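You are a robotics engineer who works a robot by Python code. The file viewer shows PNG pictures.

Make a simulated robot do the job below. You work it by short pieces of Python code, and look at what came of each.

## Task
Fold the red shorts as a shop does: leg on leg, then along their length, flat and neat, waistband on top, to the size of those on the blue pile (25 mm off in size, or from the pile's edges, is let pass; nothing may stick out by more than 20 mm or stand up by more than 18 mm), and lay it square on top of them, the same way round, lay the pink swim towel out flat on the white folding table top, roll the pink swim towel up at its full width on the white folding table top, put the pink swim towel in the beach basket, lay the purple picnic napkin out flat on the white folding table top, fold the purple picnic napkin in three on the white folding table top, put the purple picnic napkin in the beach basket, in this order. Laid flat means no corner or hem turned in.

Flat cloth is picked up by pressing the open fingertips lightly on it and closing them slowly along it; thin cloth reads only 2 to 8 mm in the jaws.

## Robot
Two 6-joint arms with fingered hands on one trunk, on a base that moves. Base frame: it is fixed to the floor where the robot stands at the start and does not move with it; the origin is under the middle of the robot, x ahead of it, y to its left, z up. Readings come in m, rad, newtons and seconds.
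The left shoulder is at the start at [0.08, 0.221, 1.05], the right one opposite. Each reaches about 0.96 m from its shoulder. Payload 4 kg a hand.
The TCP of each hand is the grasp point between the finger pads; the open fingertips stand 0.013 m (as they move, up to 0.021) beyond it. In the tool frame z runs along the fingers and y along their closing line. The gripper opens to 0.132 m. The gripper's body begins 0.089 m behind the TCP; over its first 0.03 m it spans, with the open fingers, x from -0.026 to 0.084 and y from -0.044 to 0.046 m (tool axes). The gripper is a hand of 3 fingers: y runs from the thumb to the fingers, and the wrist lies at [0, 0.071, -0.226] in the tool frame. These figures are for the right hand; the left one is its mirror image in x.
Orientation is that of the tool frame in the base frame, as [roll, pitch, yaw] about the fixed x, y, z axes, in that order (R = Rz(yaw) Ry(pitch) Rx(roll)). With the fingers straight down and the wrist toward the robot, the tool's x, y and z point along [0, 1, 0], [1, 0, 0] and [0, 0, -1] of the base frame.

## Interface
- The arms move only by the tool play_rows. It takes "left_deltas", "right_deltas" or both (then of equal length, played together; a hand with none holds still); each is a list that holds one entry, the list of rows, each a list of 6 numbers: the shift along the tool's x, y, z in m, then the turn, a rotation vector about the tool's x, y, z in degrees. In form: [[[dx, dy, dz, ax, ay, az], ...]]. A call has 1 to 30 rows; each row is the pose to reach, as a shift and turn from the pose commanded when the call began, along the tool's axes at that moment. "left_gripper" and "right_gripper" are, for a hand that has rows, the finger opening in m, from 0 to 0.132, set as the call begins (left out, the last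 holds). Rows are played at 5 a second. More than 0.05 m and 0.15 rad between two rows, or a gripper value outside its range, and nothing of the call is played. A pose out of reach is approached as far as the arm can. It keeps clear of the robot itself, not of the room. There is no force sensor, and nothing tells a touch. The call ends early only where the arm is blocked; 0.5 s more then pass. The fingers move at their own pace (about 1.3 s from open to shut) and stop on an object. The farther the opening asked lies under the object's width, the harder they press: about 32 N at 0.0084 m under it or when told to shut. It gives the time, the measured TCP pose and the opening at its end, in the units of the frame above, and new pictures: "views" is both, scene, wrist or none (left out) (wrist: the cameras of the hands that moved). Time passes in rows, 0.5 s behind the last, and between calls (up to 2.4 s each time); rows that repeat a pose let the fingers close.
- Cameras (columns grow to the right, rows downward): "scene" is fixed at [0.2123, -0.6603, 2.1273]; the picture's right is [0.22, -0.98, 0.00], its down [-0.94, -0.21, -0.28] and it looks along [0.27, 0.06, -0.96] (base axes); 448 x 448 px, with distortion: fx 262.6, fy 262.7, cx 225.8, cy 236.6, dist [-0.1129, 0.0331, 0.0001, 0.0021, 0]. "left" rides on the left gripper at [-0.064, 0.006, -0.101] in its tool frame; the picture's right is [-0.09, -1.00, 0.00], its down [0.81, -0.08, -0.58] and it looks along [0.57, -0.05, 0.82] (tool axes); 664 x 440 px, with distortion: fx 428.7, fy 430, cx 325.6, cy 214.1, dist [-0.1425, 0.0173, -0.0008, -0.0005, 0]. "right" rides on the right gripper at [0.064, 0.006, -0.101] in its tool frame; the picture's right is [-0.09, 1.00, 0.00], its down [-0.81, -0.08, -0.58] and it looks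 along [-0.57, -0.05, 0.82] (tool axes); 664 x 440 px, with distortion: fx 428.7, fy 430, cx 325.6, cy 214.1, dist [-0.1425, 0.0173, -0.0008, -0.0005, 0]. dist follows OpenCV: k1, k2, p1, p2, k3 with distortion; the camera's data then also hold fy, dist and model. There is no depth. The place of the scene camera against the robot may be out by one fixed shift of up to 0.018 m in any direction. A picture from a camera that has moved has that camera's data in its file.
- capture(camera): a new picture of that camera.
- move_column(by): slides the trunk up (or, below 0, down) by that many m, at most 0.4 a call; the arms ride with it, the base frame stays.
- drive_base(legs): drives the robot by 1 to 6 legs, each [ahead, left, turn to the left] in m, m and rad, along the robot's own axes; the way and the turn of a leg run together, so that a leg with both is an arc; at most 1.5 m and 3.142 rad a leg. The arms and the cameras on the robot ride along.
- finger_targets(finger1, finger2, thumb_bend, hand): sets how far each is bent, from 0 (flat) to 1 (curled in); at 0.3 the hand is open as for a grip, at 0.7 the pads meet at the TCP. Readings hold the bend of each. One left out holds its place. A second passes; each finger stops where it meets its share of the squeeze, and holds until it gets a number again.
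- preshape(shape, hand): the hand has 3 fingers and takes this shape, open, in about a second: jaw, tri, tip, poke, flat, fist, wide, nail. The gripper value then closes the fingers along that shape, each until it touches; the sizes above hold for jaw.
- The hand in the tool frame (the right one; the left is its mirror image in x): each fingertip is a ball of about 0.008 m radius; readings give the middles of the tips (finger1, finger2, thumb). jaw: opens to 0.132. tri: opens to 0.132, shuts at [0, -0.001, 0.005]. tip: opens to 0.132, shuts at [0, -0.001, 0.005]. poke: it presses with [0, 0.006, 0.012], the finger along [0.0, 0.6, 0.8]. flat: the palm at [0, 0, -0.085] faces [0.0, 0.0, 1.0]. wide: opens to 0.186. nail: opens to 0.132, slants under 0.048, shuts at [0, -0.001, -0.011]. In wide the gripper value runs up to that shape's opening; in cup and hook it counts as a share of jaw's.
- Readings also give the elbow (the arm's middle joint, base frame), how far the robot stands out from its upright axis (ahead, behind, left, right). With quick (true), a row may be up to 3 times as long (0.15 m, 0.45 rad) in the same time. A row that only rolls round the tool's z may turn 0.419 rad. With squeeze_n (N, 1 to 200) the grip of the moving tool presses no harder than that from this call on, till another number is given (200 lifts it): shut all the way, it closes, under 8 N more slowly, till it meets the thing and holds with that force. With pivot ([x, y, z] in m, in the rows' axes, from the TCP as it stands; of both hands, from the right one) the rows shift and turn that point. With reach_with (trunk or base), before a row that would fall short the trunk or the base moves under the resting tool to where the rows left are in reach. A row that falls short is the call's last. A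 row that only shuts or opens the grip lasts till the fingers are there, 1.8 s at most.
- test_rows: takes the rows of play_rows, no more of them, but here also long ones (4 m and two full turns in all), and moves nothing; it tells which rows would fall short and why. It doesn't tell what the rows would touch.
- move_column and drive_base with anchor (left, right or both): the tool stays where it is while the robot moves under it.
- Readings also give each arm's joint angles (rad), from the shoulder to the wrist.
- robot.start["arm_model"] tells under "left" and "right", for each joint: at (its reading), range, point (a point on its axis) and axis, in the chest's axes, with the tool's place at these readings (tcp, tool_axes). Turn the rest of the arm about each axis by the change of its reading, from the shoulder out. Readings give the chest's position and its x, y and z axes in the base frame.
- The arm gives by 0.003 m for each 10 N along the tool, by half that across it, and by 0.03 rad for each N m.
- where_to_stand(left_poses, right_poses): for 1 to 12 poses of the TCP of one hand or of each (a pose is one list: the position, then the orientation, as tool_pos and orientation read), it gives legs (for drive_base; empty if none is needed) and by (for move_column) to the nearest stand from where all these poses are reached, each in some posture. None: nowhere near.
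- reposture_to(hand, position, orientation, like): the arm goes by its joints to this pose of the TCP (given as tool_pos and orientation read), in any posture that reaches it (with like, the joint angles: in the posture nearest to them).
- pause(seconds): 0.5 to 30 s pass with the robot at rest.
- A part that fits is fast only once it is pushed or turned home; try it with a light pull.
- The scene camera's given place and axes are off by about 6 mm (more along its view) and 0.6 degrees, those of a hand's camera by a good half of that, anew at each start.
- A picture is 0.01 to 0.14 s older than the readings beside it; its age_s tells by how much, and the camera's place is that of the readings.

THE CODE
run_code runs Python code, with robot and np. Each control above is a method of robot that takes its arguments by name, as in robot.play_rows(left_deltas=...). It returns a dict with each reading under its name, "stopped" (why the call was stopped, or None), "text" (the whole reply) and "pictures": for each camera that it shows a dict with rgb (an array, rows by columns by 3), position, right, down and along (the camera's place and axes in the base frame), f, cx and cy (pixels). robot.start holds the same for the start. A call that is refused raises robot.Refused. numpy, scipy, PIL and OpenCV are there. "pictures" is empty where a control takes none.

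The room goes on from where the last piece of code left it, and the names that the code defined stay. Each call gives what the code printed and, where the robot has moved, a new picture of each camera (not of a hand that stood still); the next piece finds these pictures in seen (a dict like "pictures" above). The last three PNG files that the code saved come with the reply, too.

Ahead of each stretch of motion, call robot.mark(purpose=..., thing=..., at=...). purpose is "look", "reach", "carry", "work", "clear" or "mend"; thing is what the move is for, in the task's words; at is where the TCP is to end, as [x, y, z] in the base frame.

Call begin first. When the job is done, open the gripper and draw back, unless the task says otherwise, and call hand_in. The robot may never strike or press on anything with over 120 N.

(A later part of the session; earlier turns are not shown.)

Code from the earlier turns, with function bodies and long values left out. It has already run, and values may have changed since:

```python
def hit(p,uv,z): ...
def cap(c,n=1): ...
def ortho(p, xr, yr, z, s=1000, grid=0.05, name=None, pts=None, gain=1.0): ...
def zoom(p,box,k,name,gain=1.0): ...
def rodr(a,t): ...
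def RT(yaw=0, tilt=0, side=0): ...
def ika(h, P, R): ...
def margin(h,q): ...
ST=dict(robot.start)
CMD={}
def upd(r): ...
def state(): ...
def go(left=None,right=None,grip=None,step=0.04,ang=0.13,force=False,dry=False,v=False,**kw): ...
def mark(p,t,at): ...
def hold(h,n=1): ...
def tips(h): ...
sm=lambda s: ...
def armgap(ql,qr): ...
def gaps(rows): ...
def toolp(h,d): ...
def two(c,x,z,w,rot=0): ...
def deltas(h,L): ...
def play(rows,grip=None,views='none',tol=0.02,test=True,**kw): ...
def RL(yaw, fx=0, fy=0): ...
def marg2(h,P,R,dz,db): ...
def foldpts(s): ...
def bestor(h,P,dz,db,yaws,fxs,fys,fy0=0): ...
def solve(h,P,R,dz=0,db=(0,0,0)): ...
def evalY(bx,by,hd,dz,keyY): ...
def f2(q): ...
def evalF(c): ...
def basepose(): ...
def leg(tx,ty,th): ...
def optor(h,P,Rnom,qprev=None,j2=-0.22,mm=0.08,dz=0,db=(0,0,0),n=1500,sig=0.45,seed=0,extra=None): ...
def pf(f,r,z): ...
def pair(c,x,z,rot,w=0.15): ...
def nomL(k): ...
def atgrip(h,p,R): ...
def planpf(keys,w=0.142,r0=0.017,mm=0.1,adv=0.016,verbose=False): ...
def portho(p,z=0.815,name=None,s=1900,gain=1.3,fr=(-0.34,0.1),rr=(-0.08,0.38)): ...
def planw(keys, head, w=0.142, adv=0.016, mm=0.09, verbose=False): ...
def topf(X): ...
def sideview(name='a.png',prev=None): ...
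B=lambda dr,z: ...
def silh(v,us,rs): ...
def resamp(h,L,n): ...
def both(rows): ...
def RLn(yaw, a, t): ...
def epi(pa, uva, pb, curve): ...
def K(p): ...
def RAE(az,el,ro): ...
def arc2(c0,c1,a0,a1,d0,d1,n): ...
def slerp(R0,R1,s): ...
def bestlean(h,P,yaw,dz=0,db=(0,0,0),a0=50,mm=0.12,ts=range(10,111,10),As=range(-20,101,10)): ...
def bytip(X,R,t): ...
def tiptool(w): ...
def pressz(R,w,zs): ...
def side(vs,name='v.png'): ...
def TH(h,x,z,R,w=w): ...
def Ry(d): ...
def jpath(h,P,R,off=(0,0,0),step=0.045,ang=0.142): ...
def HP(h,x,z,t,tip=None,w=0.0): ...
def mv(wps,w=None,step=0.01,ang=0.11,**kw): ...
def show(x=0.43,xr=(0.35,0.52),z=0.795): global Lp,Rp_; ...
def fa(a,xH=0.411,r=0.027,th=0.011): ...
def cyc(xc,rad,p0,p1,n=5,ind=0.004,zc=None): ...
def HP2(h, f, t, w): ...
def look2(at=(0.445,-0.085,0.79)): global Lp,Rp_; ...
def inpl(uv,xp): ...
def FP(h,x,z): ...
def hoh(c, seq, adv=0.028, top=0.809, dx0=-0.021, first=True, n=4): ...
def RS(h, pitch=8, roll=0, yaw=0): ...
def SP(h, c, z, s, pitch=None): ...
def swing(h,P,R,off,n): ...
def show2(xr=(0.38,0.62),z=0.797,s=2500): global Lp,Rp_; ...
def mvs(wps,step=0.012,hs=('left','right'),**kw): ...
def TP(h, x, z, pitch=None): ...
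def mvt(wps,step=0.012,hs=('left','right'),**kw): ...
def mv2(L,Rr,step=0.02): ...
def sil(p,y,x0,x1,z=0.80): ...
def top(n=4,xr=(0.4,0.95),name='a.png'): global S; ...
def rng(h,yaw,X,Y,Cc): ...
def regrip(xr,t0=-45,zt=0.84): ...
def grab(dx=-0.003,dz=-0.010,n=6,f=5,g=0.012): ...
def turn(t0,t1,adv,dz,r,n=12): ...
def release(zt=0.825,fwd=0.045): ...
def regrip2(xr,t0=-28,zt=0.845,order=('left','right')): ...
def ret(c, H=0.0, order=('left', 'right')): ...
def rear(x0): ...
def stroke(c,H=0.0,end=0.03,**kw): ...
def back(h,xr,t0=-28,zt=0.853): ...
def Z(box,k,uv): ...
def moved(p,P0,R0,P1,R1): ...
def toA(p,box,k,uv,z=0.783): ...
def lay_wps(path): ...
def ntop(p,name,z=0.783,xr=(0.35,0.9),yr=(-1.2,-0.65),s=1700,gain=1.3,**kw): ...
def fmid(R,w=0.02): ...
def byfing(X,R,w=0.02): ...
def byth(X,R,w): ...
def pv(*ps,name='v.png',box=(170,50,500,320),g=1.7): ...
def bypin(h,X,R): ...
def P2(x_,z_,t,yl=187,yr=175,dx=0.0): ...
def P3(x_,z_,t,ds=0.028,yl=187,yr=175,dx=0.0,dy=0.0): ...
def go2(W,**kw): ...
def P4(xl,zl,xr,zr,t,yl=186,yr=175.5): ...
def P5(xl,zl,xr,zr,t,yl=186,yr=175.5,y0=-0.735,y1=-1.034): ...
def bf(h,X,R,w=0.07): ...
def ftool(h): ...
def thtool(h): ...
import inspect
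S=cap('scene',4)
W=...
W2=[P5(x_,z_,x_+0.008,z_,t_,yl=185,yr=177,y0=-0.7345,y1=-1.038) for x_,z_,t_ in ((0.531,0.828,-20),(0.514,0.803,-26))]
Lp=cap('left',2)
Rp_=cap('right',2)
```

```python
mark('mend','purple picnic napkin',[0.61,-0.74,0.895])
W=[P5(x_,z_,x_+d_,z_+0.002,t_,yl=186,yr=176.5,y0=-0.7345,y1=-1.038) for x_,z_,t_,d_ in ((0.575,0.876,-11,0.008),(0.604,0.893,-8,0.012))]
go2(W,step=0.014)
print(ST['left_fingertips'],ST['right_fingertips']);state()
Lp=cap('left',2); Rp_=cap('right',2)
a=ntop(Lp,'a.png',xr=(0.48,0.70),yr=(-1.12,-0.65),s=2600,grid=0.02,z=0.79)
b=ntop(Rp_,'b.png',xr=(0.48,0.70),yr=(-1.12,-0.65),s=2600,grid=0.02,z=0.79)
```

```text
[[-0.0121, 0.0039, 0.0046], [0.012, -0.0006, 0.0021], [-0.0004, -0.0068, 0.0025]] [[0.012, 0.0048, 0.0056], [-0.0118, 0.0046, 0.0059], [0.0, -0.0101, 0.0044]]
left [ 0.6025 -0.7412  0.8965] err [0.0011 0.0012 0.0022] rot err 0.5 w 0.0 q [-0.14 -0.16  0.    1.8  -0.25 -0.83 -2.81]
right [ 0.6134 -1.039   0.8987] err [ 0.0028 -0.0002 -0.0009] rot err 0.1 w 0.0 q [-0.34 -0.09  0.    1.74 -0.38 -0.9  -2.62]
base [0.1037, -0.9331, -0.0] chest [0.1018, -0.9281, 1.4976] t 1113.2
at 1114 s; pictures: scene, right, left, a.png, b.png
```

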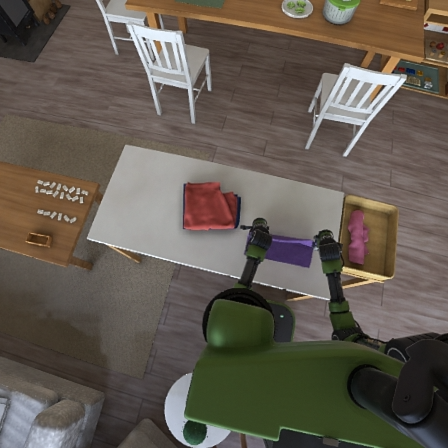

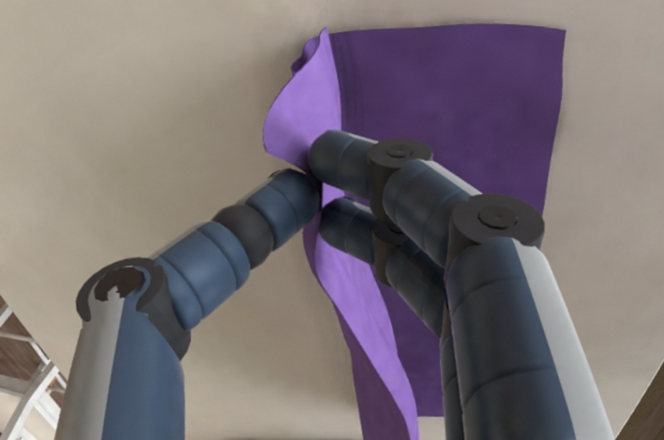

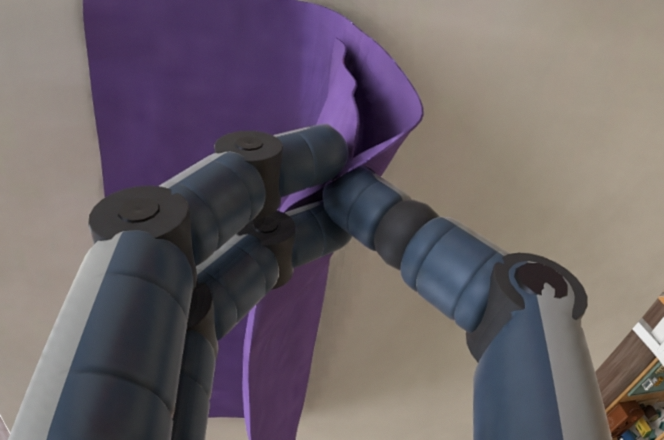

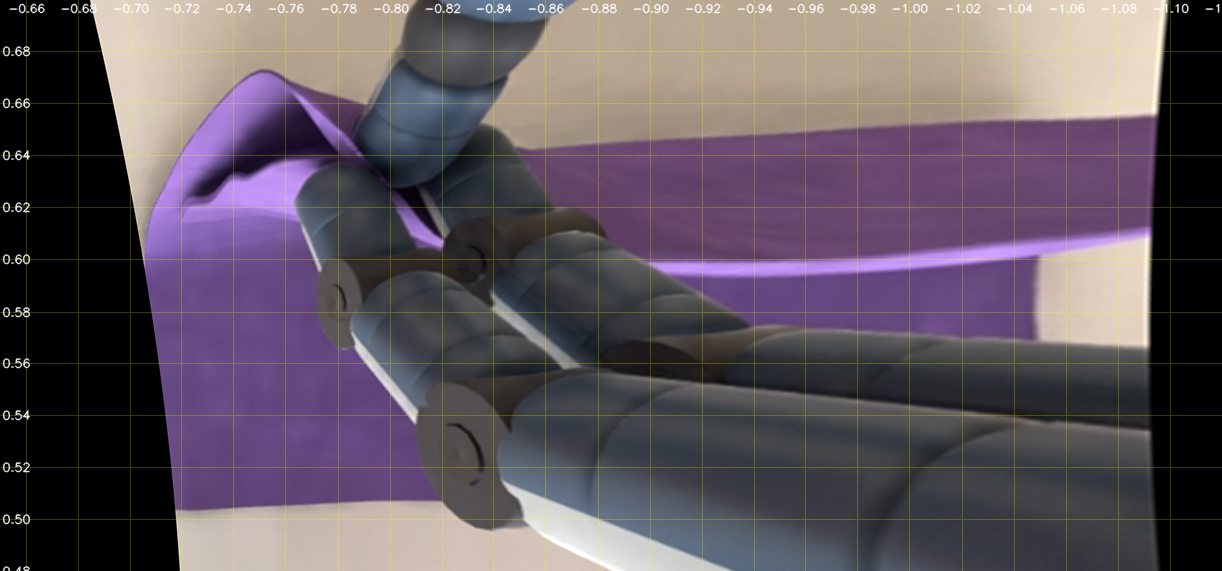

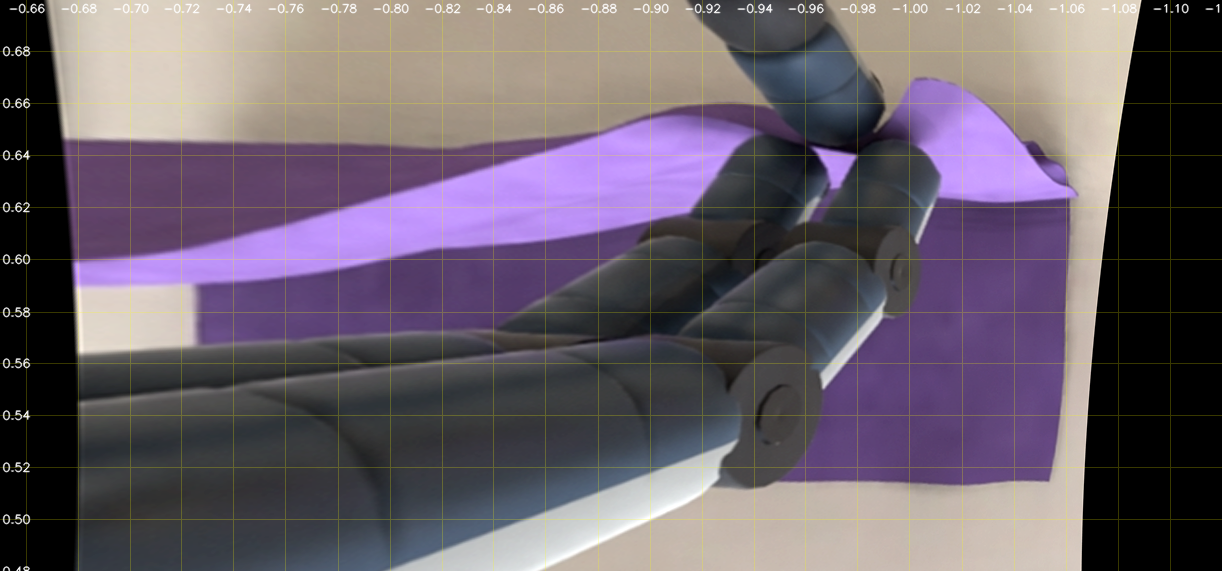

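```python
mark('work','purple picnic napkin',[0.525,-0.74,0.80])
W=[P5(x_,z_,x_+d_,z_+0.005,t_,yl=186,yr=176.5,y0=-0.7345,y1=-1.038) for x_,z_,t_,d_ in ((0.601,0.880,-9,0.010),(0.598,0.868,-11,0.007),(0.588,0.856,-13,0.006),(0.570,0.838,-16,0.005),(0.556,0.824,-18,0.005))]
go2(W,step=0.010)
print(ST['left_fingertips'],ST['right_fingertips']);state()
Lp=cap('left',2); Rp_=cap('right',2)
a=ntop(Lp,'a.png',xr=(0.46,0.68),yr=(-1.12,-0.65),s=2600,grid=0.02,z=0.787)
b=ntop(Rp_,'b.png',xr=(0.46,0.68),yr=(-1.12,-0.65),s=2600,grid=0.02,z=0.787)
```

```text
[[-0.0121, 0.0039, 0.0046], [0.012, -0.0006, 0.0021], [-0.0004, -0.0068, 0.0025]] [[0.012, 0.0048, 0.0056], [-0.0118, 0.0046, 0.0059], [0.0, -0.0101, 0.0044]]
left [ 0.5537 -0.7407  0.827 ] err [0.0009 0.0017 0.0021] rot err 0.2 w 0.0 q [-0.2  -0.32  0.    1.68 -0.64 -0.44 -2.39]
right [ 0.5565 -1.0376  0.8333] err [0.0016 0.0011 0.0004] rot err 0.3 w 0.0 q [-0.46 -0.26  0.    1.65 -0.83 -0.61 -2.11]
base [0.1037, -0.9331, -0.0] chest [0.1012, -0.9281, 1.4976] t 1116.9
at 1118 s; pictures: scene, right, left, a.png, b.png
```

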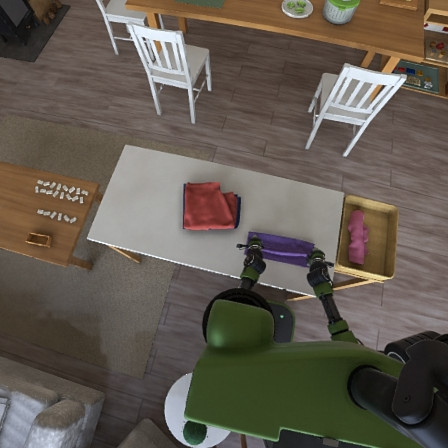

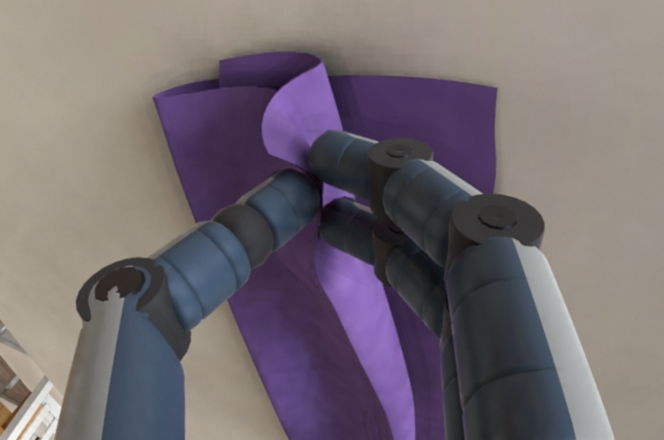

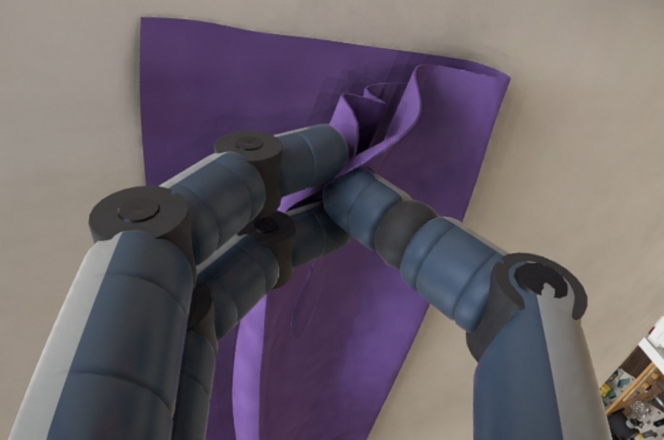

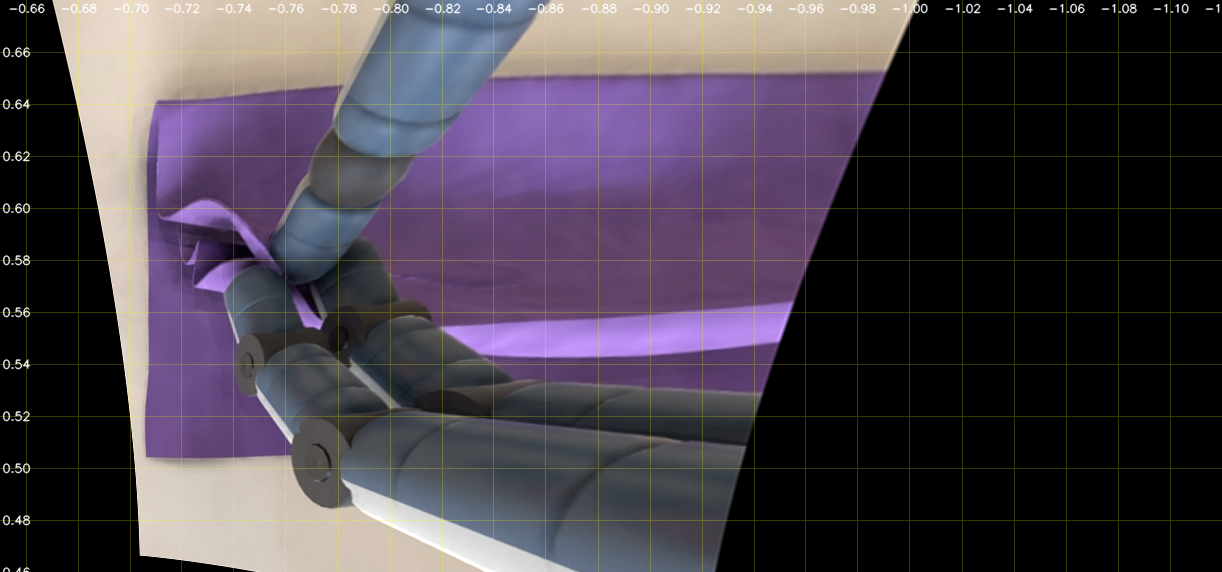

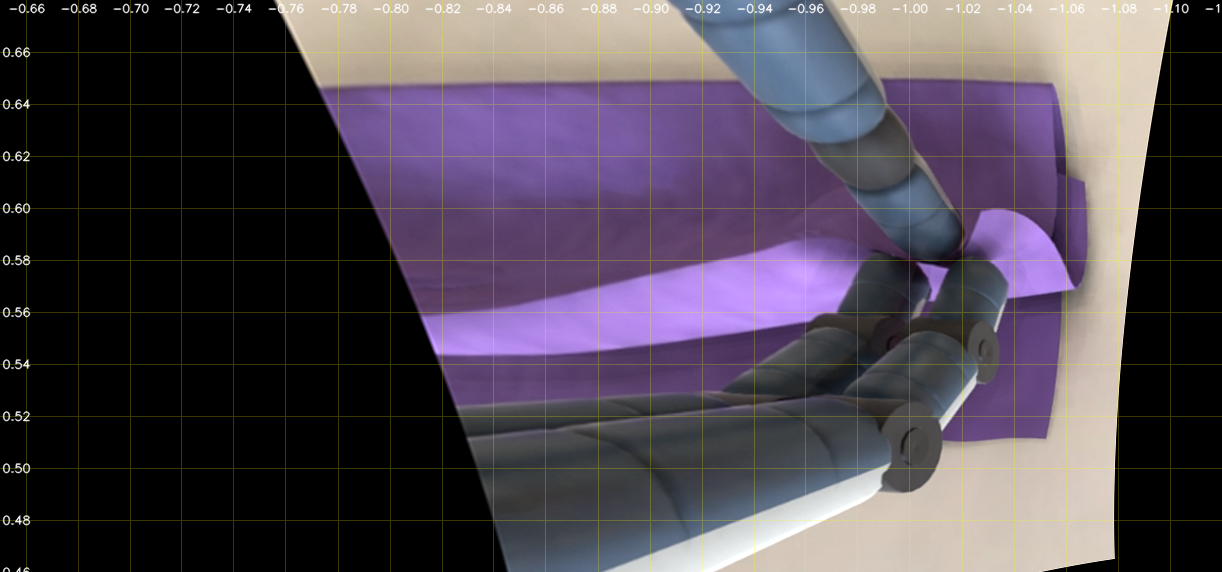

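```python
W=[P5(x_,z_,x_+d_,z_+dz_,t_,yl=185,yr=177,y0=-0.7325,y1=-1.037) for x_,z_,t_,d_,dz_ in ((0.537,0.814,-19,0.006,0.003),(0.517,0.804,-20,0.007,0.001))]
go2(W,step=0.008)
print(ST['left_fingertips'],ST['right_fingertips']);print(tips('left'),tips('right'));state()
Lp=cap('left',2); Rp_=cap('right',2)
a=ntop(Lp,'a.png',xr=(0.46,0.68),yr=(-1.12,-0.65),s=2600,grid=0.02,z=0.787)
b=ntop(Rp_,'b.png',xr=(0.46,0.68),yr=(-1.12,-0.65),s=2600,grid=0.02,z=0.787)
```

```text
[[-0.0121, 0.0039, 0.0046], [0.012, -0.0006, 0.0021], [-0.0004, -0.0068, 0.0025]] [[0.012, 0.0048, 0.0056], [-0.0118, 0.0046, 0.0059], [-0.0004, -0.0089, 0.004]]
[[ 0.511  -0.7279  0.8017]
 [ 0.5164 -0.7516  0.8055]
 [ 0.5213 -0.7388  0.8073]] [[ 0.5158 -1.0499  0.8026]
 [ 0.5174 -1.0262  0.8024]
 [ 0.5288 -1.0382  0.8087]]
left [ 0.5141 -0.7398  0.8073] err [0.0005 0.0006 0.0025] rot err 0.2 w 0.0 q [-0.23 -0.41  0.    1.66 -0.9  -0.35 -2.12]
right [ 0.5191 -1.0381  0.8095] err [ 0.0013 -0.0003  0.0007] rot err 0.3 w 0.0 q [-0.55 -0.34  0.    1.61 -1.05 -0.59 -1.84]
base [0.1037, -0.9331, -0.0] chest [0.1009, -0.9282, 1.4976] t 1119.4
at 1120 s; pictures: scene, right, left, a.png, b.png
```

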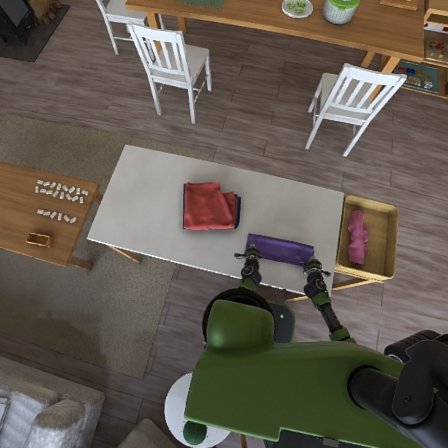

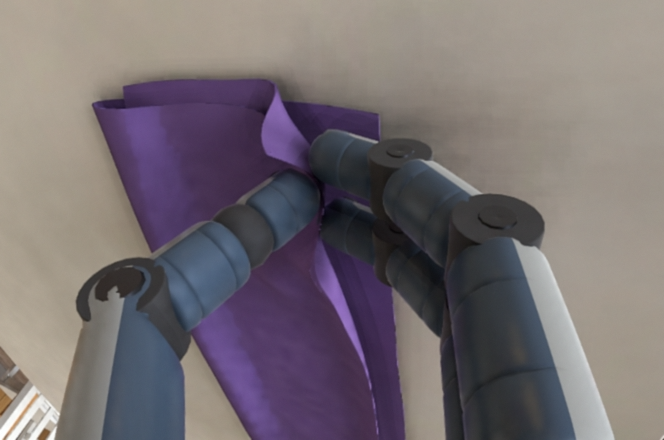

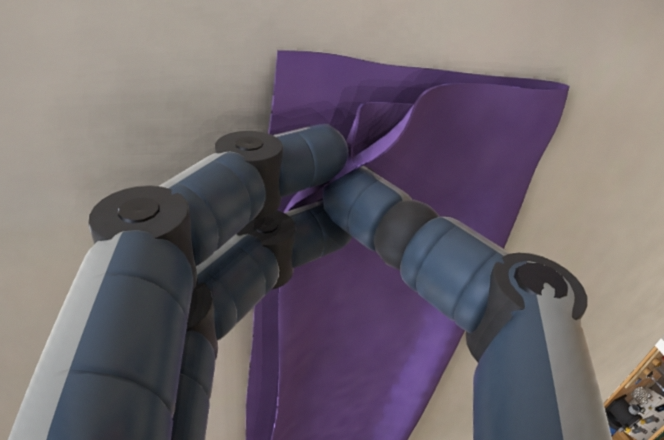

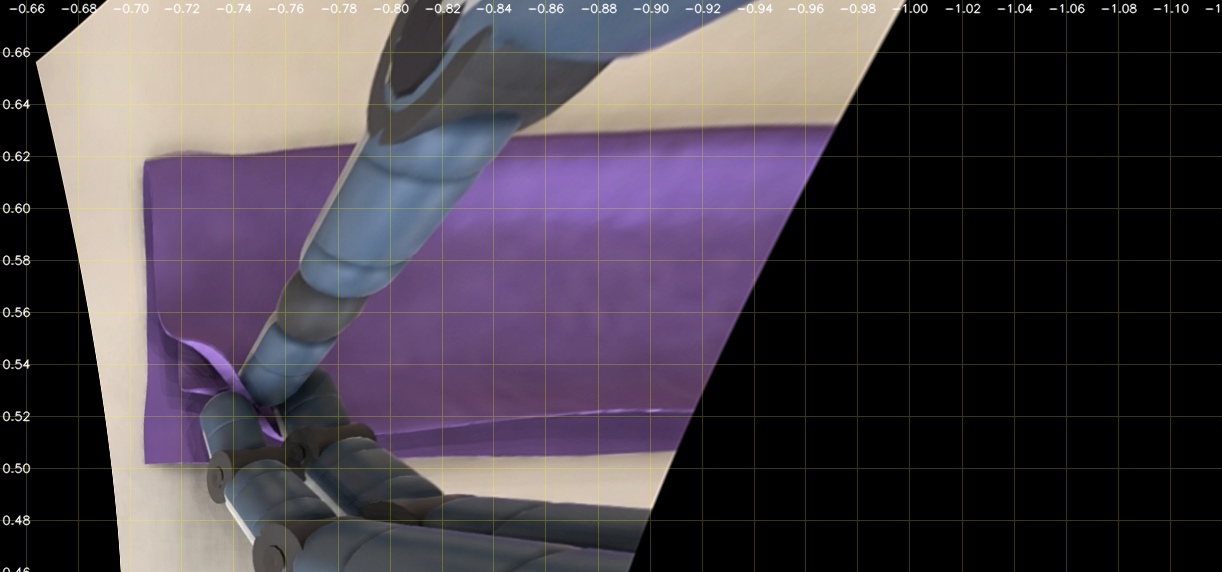

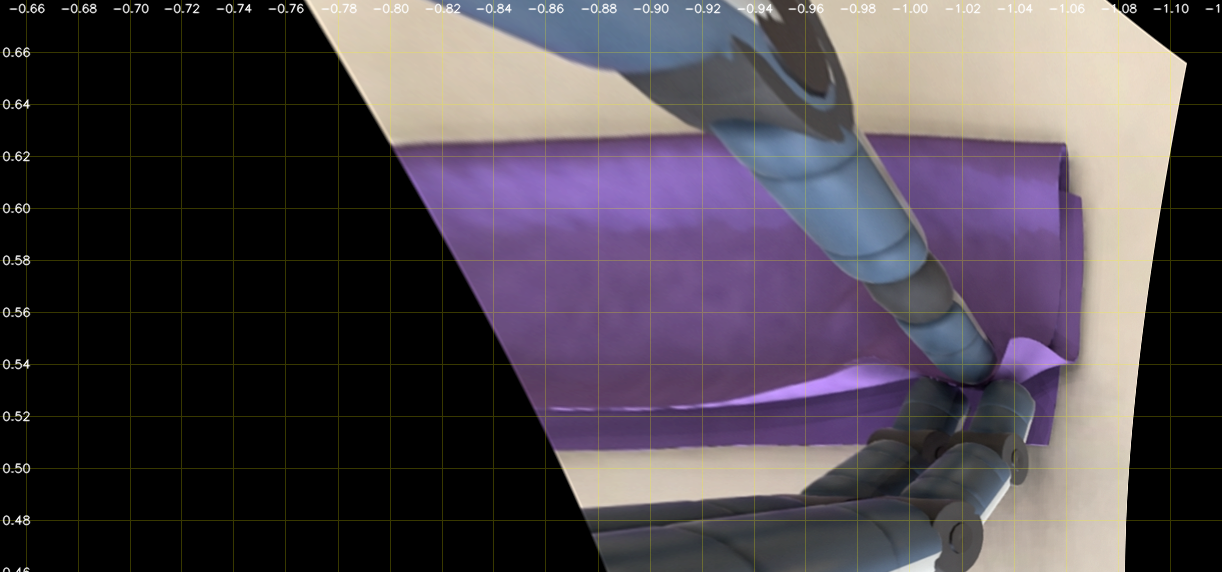

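```python
W=[P5(0.514,0.800,0.520,0.801,-20,yl=185,yr=177,y0=-0.7315,y1=-1.0375)]
go2(W,step=0.004)
mark('clear','purple picnic napkin',[0.50,-0.74,0.83])
play({h:hold(h,3) for h in ('left','right')},grip={'left':0.032,'right':0.032})
print(tips('left'),tips('right'));state()
Lp=cap('left',1); Rp_=cap('right',1)
pv(Lp,Rp_,box=(150,30,520,330))
```

```text
[[ 0.4902 -0.728   0.7901]
 [ 0.4933 -0.7527  0.7898]
 [ 0.536  -0.737   0.8077]] [[ 0.4936 -1.0497  0.7921]
 [ 0.4953 -1.026   0.7915]
 [ 0.54   -1.0401  0.8084]]
left [ 0.5115 -0.7389  0.8028] err [0.0009 0.0005 0.002 ] rot err 0.2 w 0.0318 q [-0.23 -0.42  0.    1.65 -0.93 -0.35 -2.08]
right [ 0.5156 -1.0388  0.8045] err [ 0.0018 -0.0005 -0.0003] rot err 0.3 w 0.0322 q [-0.55 -0.34  0.    1.6  -1.07 -0.59 -1.81]
base [0.1037, -0.9331, -0.0] chest [0.1009, -0.9282, 1.4976] t 1122.4
at 1123 s; pictures: scene, right, left, v.png
```

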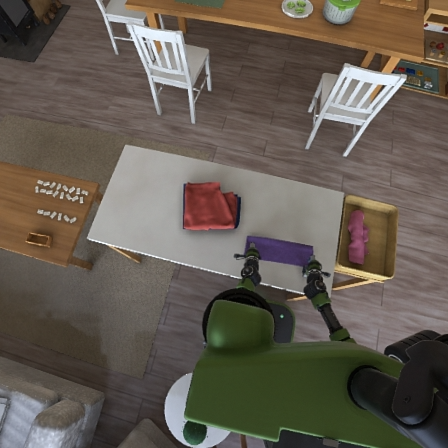

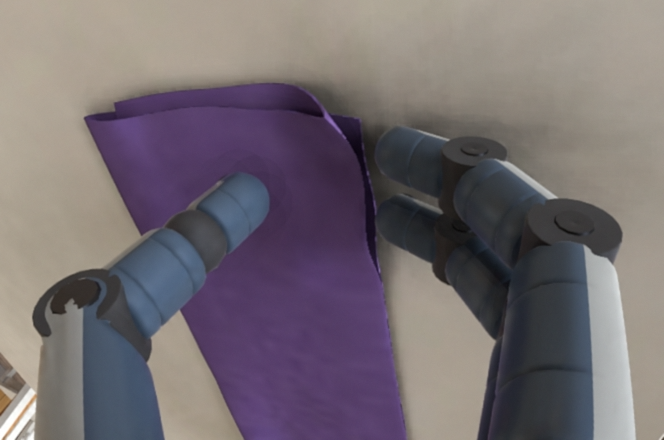

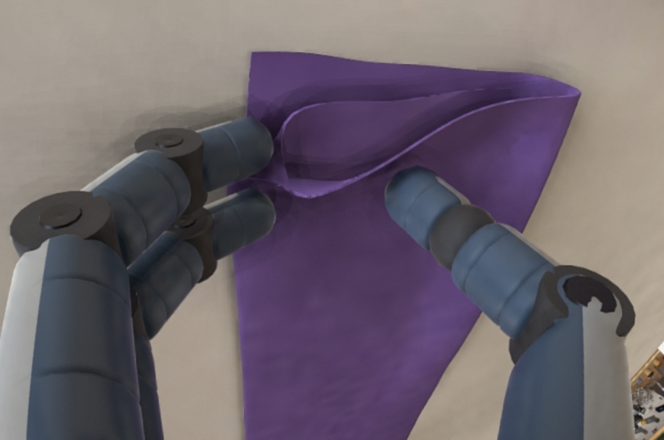

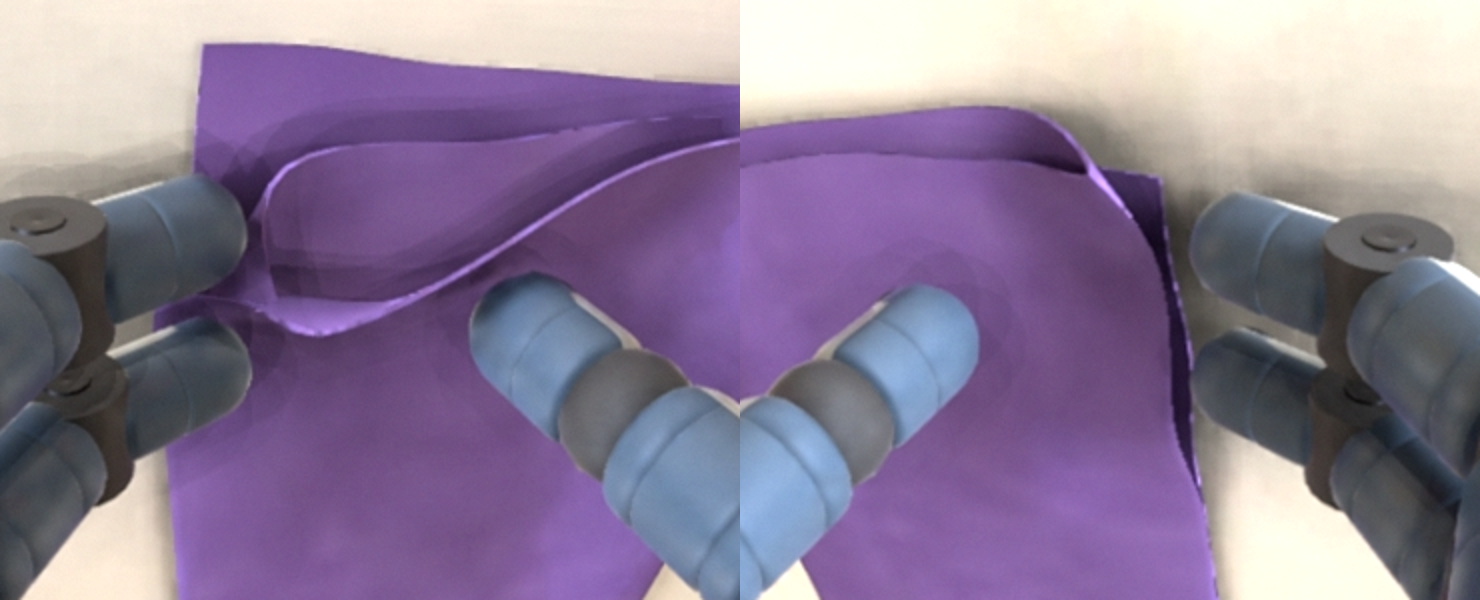

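```python
PL,RL0=CMD['left'];PR,RR0=CMD['right']
RL_=RT(185,-8);RR_=RT(177,-8)
go(left=[(PL+[-0.003,0,0.012],RL0),(np.array([0.522,-0.742,0.85]),RL_)],right=[(PR+[-0.002,0,0.012],RR0),(np.array([0.525,-1.037,0.85]),RR_)],step=0.012)
upd(robot.pause(seconds=1.0))
state()
Lp=cap('left',2); Rp_=cap('right',2)
a=ntop(Lp,'a.png',xr=(0.46,0.68),yr=(-1.12,-0.65),s=2600,grid=0.02,z=0.787)
b=ntop(Rp_,'b.png',xr=(0.46,0.68),yr=(-1.12,-0.65),s=2600,grid=0.02,z=0.787)
pv(Lp,Rp_,box=(150,0,520,330))
```

```text
left [ 0.5231 -0.7411  0.8516] err [0.0011 0.0009 0.0016] rot err 0.5 w 0.0326 q [-0.18 -0.35  0.    1.83 -0.33 -0.68 -2.7 ]
right [ 0.526  -1.0368  0.8505] err [0.001  0.0002 0.0005] rot err 0.2 w 0.0322 q [-0.45 -0.28  0.    1.77 -0.52 -0.79 -2.4 ]
base [0.1037, -0.9331, -0.0] chest [0.1012, -0.9281, 1.4976] t 1125.4
at 1125 s; pictures: scene, right, left, a.png, b.png, v.png
```

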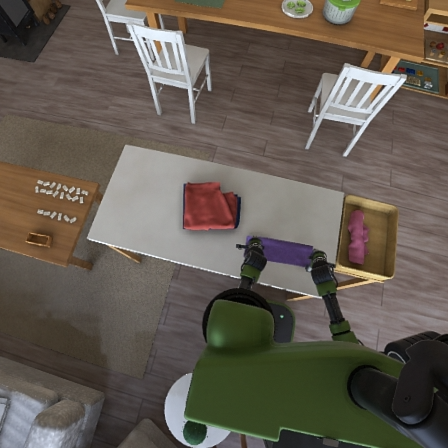

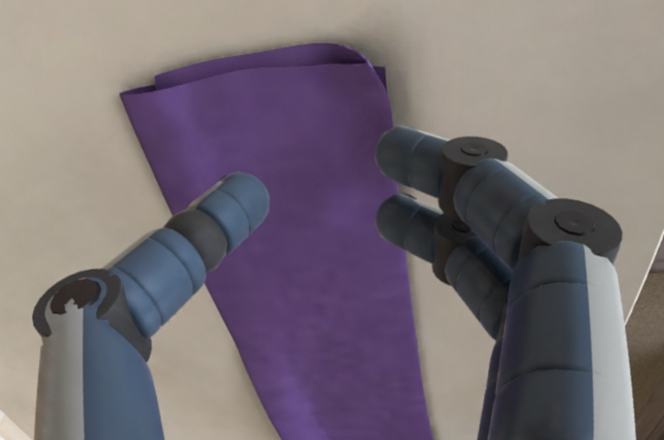

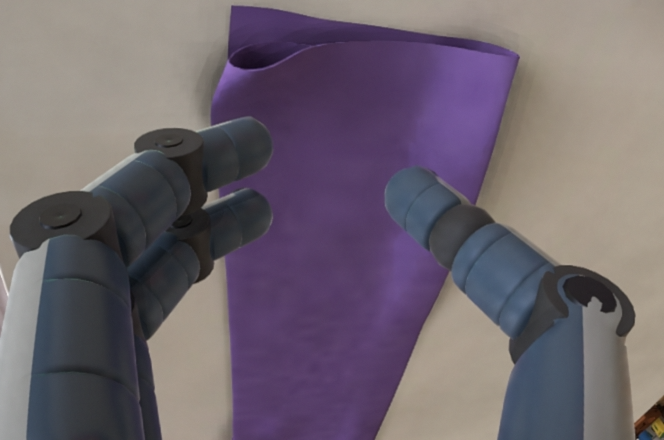

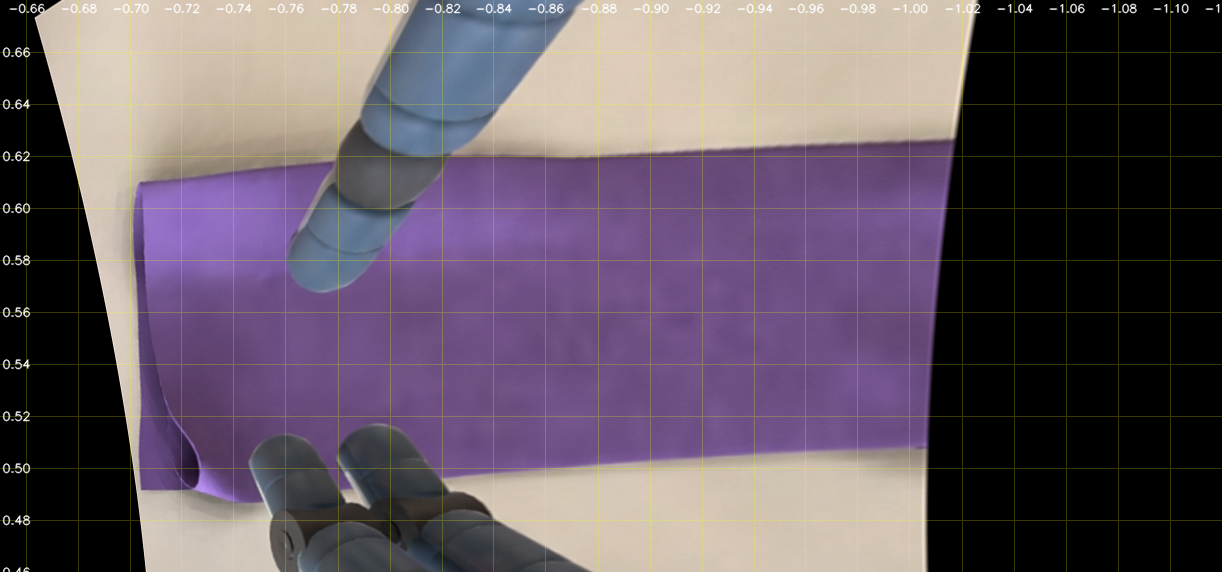

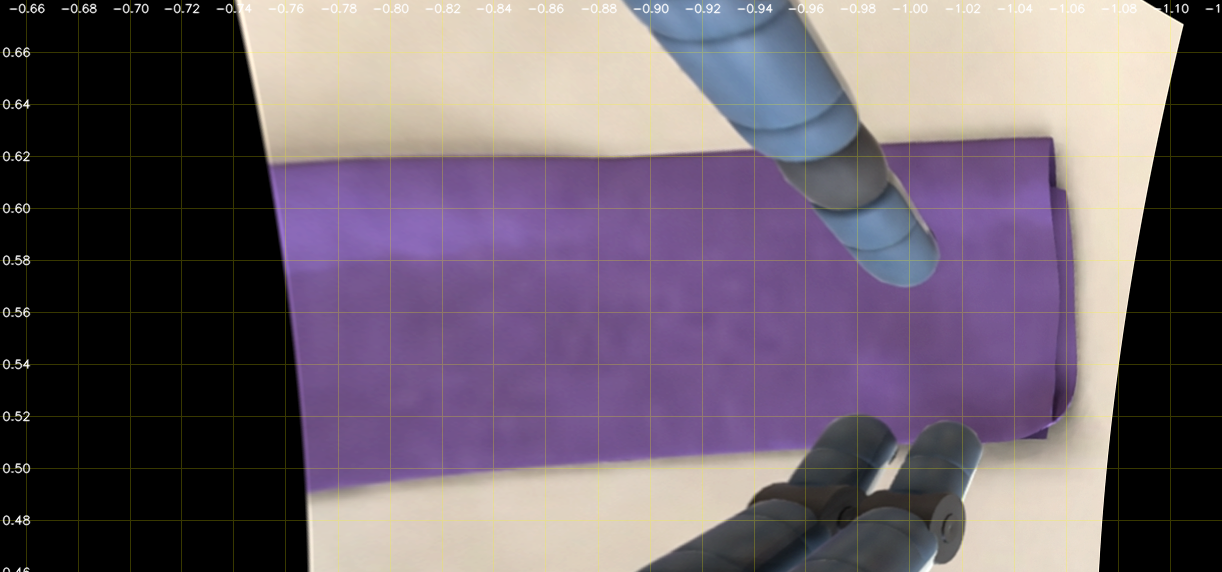

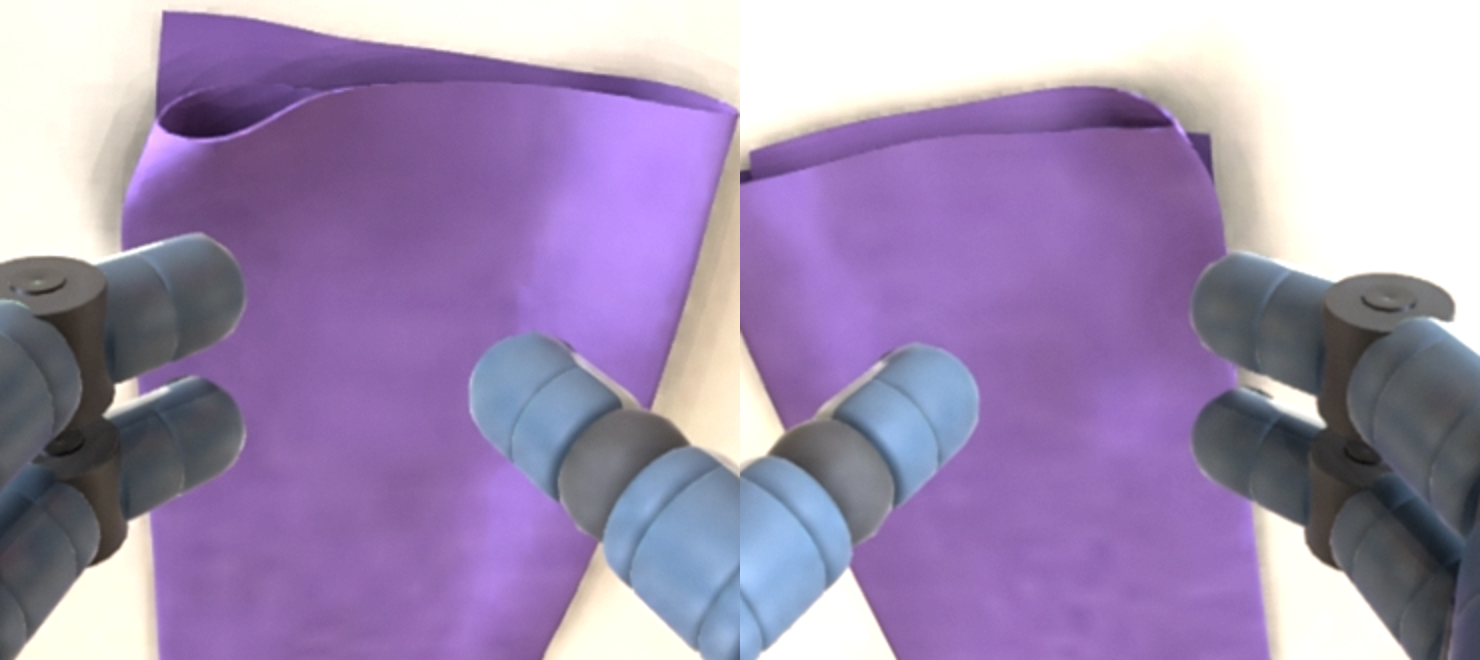

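```python
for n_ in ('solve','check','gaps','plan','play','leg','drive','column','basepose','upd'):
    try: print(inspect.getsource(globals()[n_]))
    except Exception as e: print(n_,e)
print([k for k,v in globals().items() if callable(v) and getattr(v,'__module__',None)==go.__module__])
print(robot.start['arm_model']['left'])
S=cap('scene',4)
o=ortho(S,(-0.7,1.5),(-2.6,-0.5),0.0,450,0.1,'c.png')
```

```text
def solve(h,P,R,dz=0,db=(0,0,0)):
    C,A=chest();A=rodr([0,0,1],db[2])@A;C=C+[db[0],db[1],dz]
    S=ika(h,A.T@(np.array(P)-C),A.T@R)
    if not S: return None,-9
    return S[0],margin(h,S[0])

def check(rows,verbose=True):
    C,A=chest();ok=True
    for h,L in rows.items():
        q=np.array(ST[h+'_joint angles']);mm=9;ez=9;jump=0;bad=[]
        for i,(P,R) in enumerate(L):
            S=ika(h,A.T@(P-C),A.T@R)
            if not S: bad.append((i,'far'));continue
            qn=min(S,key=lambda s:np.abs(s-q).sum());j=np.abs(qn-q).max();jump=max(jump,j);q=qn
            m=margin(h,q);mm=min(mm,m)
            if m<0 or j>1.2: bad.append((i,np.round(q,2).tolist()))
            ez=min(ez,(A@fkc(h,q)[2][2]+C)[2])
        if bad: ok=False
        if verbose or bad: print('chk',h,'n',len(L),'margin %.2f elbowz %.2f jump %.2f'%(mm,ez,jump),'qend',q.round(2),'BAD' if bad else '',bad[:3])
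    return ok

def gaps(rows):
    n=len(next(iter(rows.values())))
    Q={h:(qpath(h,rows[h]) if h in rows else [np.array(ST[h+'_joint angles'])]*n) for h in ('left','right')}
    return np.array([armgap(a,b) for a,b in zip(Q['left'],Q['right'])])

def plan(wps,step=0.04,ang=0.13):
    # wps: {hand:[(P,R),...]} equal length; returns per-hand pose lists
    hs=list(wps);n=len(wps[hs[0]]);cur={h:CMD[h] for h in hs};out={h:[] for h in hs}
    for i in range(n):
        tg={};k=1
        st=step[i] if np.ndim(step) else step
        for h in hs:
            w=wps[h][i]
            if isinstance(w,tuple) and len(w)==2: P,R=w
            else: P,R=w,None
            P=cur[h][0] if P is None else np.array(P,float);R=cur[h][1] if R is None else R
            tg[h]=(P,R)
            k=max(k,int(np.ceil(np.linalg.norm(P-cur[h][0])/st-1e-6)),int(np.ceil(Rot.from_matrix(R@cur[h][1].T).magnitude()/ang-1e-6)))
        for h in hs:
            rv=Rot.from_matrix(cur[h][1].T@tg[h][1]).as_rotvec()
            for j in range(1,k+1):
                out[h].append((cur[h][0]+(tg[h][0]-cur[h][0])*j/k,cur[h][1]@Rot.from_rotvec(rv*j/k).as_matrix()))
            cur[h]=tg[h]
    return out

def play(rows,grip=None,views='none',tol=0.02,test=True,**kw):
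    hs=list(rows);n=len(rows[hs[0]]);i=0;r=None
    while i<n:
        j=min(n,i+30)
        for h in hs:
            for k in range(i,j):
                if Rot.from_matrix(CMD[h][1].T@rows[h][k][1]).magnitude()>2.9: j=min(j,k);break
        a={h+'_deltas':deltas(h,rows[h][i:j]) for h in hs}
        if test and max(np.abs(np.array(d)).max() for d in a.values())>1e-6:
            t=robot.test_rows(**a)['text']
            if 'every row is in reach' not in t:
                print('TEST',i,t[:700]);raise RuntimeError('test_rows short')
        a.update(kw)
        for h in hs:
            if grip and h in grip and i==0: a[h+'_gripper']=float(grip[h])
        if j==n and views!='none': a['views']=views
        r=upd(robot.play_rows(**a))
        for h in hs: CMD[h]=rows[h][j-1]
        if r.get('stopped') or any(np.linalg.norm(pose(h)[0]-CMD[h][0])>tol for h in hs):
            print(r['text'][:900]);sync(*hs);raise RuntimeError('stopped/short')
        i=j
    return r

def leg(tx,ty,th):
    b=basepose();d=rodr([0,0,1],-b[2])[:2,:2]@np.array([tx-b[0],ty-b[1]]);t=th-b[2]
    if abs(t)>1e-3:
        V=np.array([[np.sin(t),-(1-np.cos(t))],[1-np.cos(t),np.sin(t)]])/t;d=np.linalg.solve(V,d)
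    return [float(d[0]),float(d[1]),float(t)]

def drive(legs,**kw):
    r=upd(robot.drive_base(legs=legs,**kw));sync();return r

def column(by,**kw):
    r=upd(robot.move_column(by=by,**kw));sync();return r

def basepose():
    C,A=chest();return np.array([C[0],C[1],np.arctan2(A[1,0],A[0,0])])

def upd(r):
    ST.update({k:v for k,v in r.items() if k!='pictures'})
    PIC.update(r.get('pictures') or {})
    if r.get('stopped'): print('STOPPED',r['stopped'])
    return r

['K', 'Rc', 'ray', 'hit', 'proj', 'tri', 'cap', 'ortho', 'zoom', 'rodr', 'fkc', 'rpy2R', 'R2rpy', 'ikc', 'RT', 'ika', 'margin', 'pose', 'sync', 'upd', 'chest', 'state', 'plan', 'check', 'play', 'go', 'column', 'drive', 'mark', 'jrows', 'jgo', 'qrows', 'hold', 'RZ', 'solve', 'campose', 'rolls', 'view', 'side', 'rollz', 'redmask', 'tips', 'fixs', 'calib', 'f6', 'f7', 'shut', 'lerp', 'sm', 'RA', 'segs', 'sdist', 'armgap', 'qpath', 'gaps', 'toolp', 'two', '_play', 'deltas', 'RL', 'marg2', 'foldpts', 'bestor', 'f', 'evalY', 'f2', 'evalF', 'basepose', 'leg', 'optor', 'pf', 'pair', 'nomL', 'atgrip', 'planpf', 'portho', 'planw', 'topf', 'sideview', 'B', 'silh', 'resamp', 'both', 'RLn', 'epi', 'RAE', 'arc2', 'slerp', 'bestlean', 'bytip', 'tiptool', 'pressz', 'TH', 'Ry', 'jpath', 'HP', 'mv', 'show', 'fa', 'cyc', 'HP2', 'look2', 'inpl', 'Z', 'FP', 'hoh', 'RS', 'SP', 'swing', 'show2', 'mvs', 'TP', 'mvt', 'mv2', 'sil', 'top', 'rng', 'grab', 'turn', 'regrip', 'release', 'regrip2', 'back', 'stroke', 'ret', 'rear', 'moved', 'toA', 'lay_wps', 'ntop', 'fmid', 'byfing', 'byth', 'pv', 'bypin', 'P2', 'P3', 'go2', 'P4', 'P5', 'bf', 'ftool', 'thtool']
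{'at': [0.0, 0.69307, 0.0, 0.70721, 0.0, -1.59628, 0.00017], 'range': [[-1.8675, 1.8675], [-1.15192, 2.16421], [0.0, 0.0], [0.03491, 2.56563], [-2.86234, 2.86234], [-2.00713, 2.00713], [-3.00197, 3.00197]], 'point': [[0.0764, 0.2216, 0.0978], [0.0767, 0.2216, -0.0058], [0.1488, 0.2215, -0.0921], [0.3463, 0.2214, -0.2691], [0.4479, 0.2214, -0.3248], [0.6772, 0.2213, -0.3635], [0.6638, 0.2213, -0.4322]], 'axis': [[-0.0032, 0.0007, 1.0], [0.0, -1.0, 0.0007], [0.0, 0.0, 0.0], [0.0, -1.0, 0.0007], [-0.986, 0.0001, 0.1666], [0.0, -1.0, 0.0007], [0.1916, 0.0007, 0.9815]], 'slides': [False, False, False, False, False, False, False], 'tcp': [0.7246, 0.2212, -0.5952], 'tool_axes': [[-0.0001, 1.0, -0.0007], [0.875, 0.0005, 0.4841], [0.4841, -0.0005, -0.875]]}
at 1125 s; pictures: c.png
```

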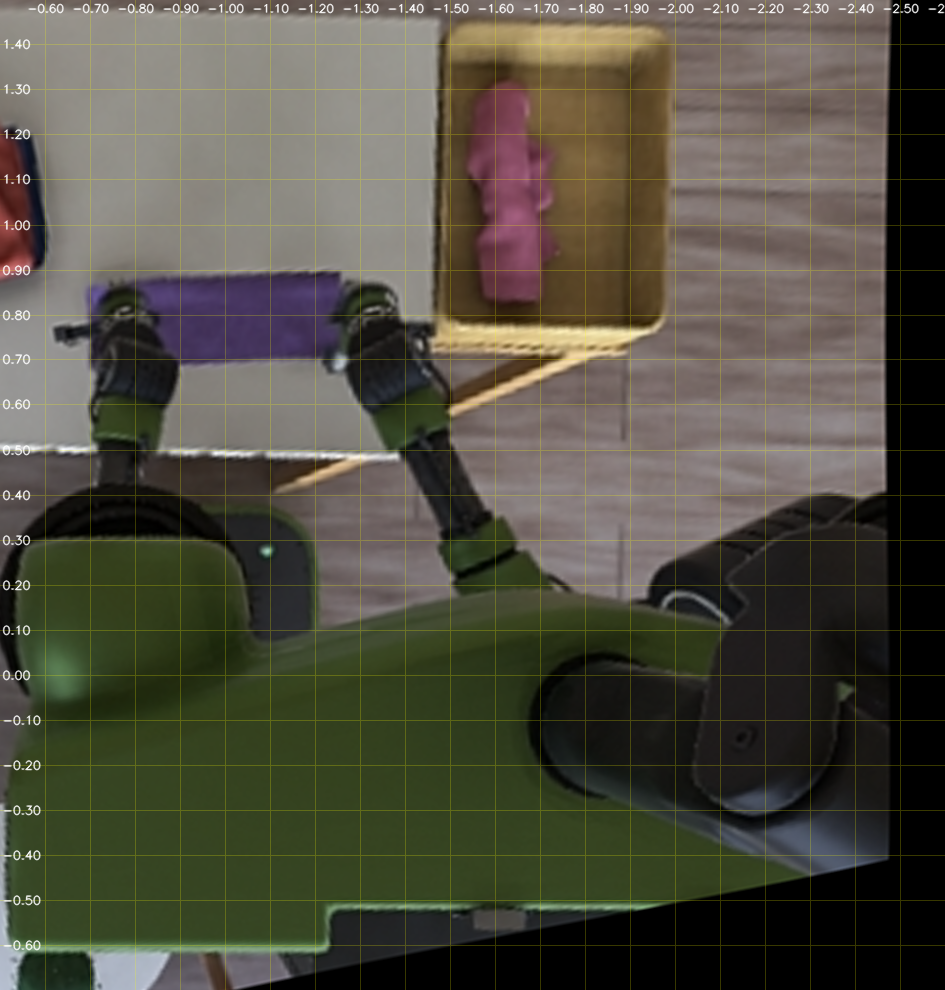

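```python
S0=robot.start['pictures']['scene']
o=ortho(S0,(-0.9,1.5),(-2.7,-0.4),0.0,430,0.1,'c.png')
```

```text
at 1125 s; pictures: c.png
```

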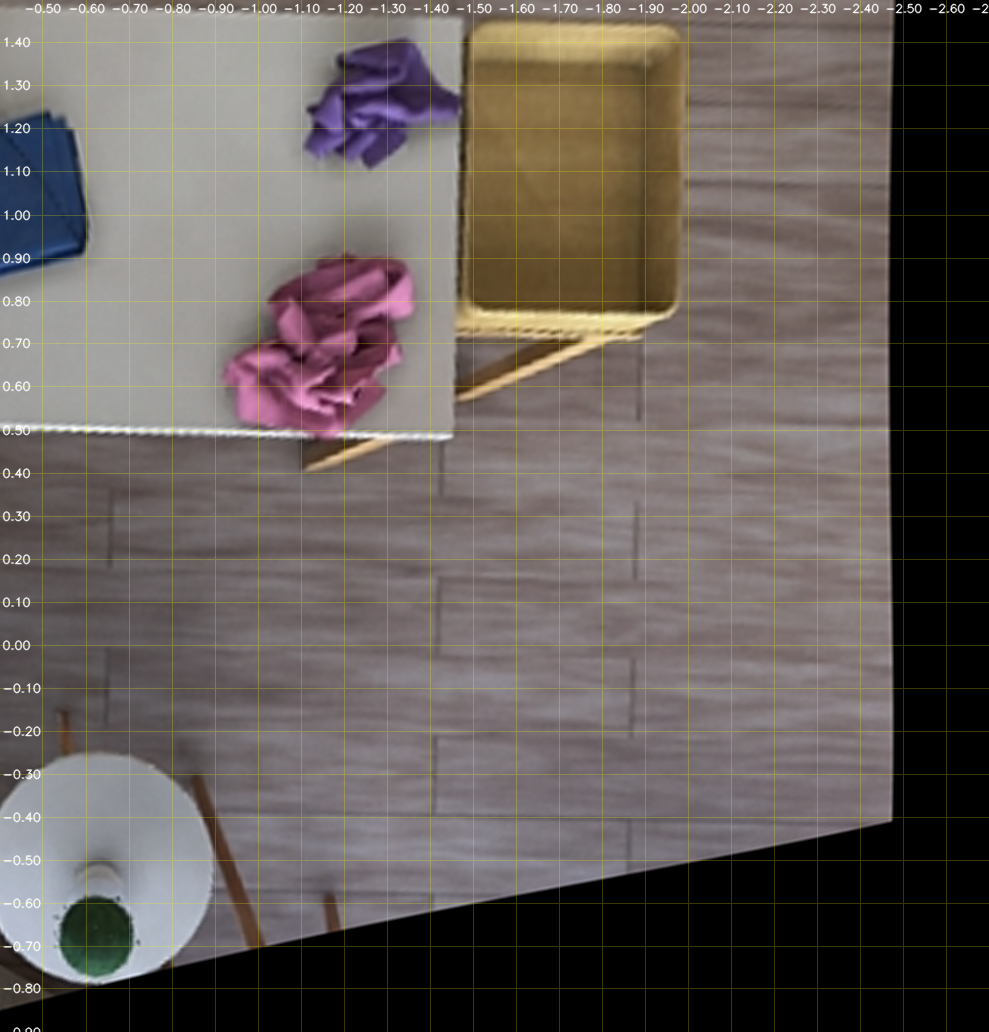

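```python
def solveb(h,P,R,b,cz):
    A=rodr([0,0,1],b[2]);C=np.array([b[0],b[1],cz])
    S_=ika(h,A.T@(np.array(P,float)-C),A.T@R)
    S_=[s for s in S_ if s[5]<0]
    if not S_: return None,-9
    return S_[0],margin(h,S_[0])
def bclear(b):
    obs=[(0.39,-1.11),(0.39,-1.16),(0.45,-1.16),(0.57,-1.21),(0.57,-1.51),(0.96,-1.51),(-0.18,-0.58),(-0.31,-0.88)]
    d=9
    for o_ in obs:
        v=rodr([0,0,1],-b[2])[:2,:2]@(np.array(o_)-b[:2]);e=np.abs(v)-[0.24-0.06,0.28-0.06]
        d=min(d,np.linalg.norm(np.maximum(e,0))+min(max(e),0)-0.06)
    return d
import time
t0=time.time();res=[]
for name,yaw,farh,nearh in (('cw',-90,'left','right'),('ccw',90,'right','left')):
  for bx in np.arange(0.0,0.81,0.1):
    for by in np.arange(-1.1,-2.0,-0.1):
      for th in ((-60,-45,-30,-15,0) if name=='cw' else (15,30,45,60,75,90)):
        b=np.array([bx,by,np.radians(th)])
        if bclear(b)<0.04: continue
        for cz in (1.3,):
            ms=[];gs=[]
            for y_,z_ in ((-1.39,0.71),(-1.49,0.83)):
                qf,mf=solveb(farh,(0.895,y_,z_),RT(yaw,0),b,cz)
                if mf<0.1: break
                qn,mn=solveb(nearh,(0.635,y_,z_),RT(yaw,0),b,cz)
                if mn<0.1: break
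                ms+= [mf,mn];gs.append(armgap(*((qf,qn) if farh=='left' else (qn,qf))))
            else:
                res.append((name,round(bx,2),round(by,2),th,cz,round(min(ms),2),round(min(gs),3),round(bclear(b),2),round(np.hypot(bx,by+1.05),2)))
print(time.time()-t0,len(res))
for r_ in sorted([r_ for r_ in res if r_[6]>0.02],key=lambda r_:r_[-1])[:30]: print(r_)
print([r_ for r_ in res if r_[3]==90])
```

```text
0.5117917060852051 4
[]
at 1125 s; pictures: none, as the robot has not moved
```

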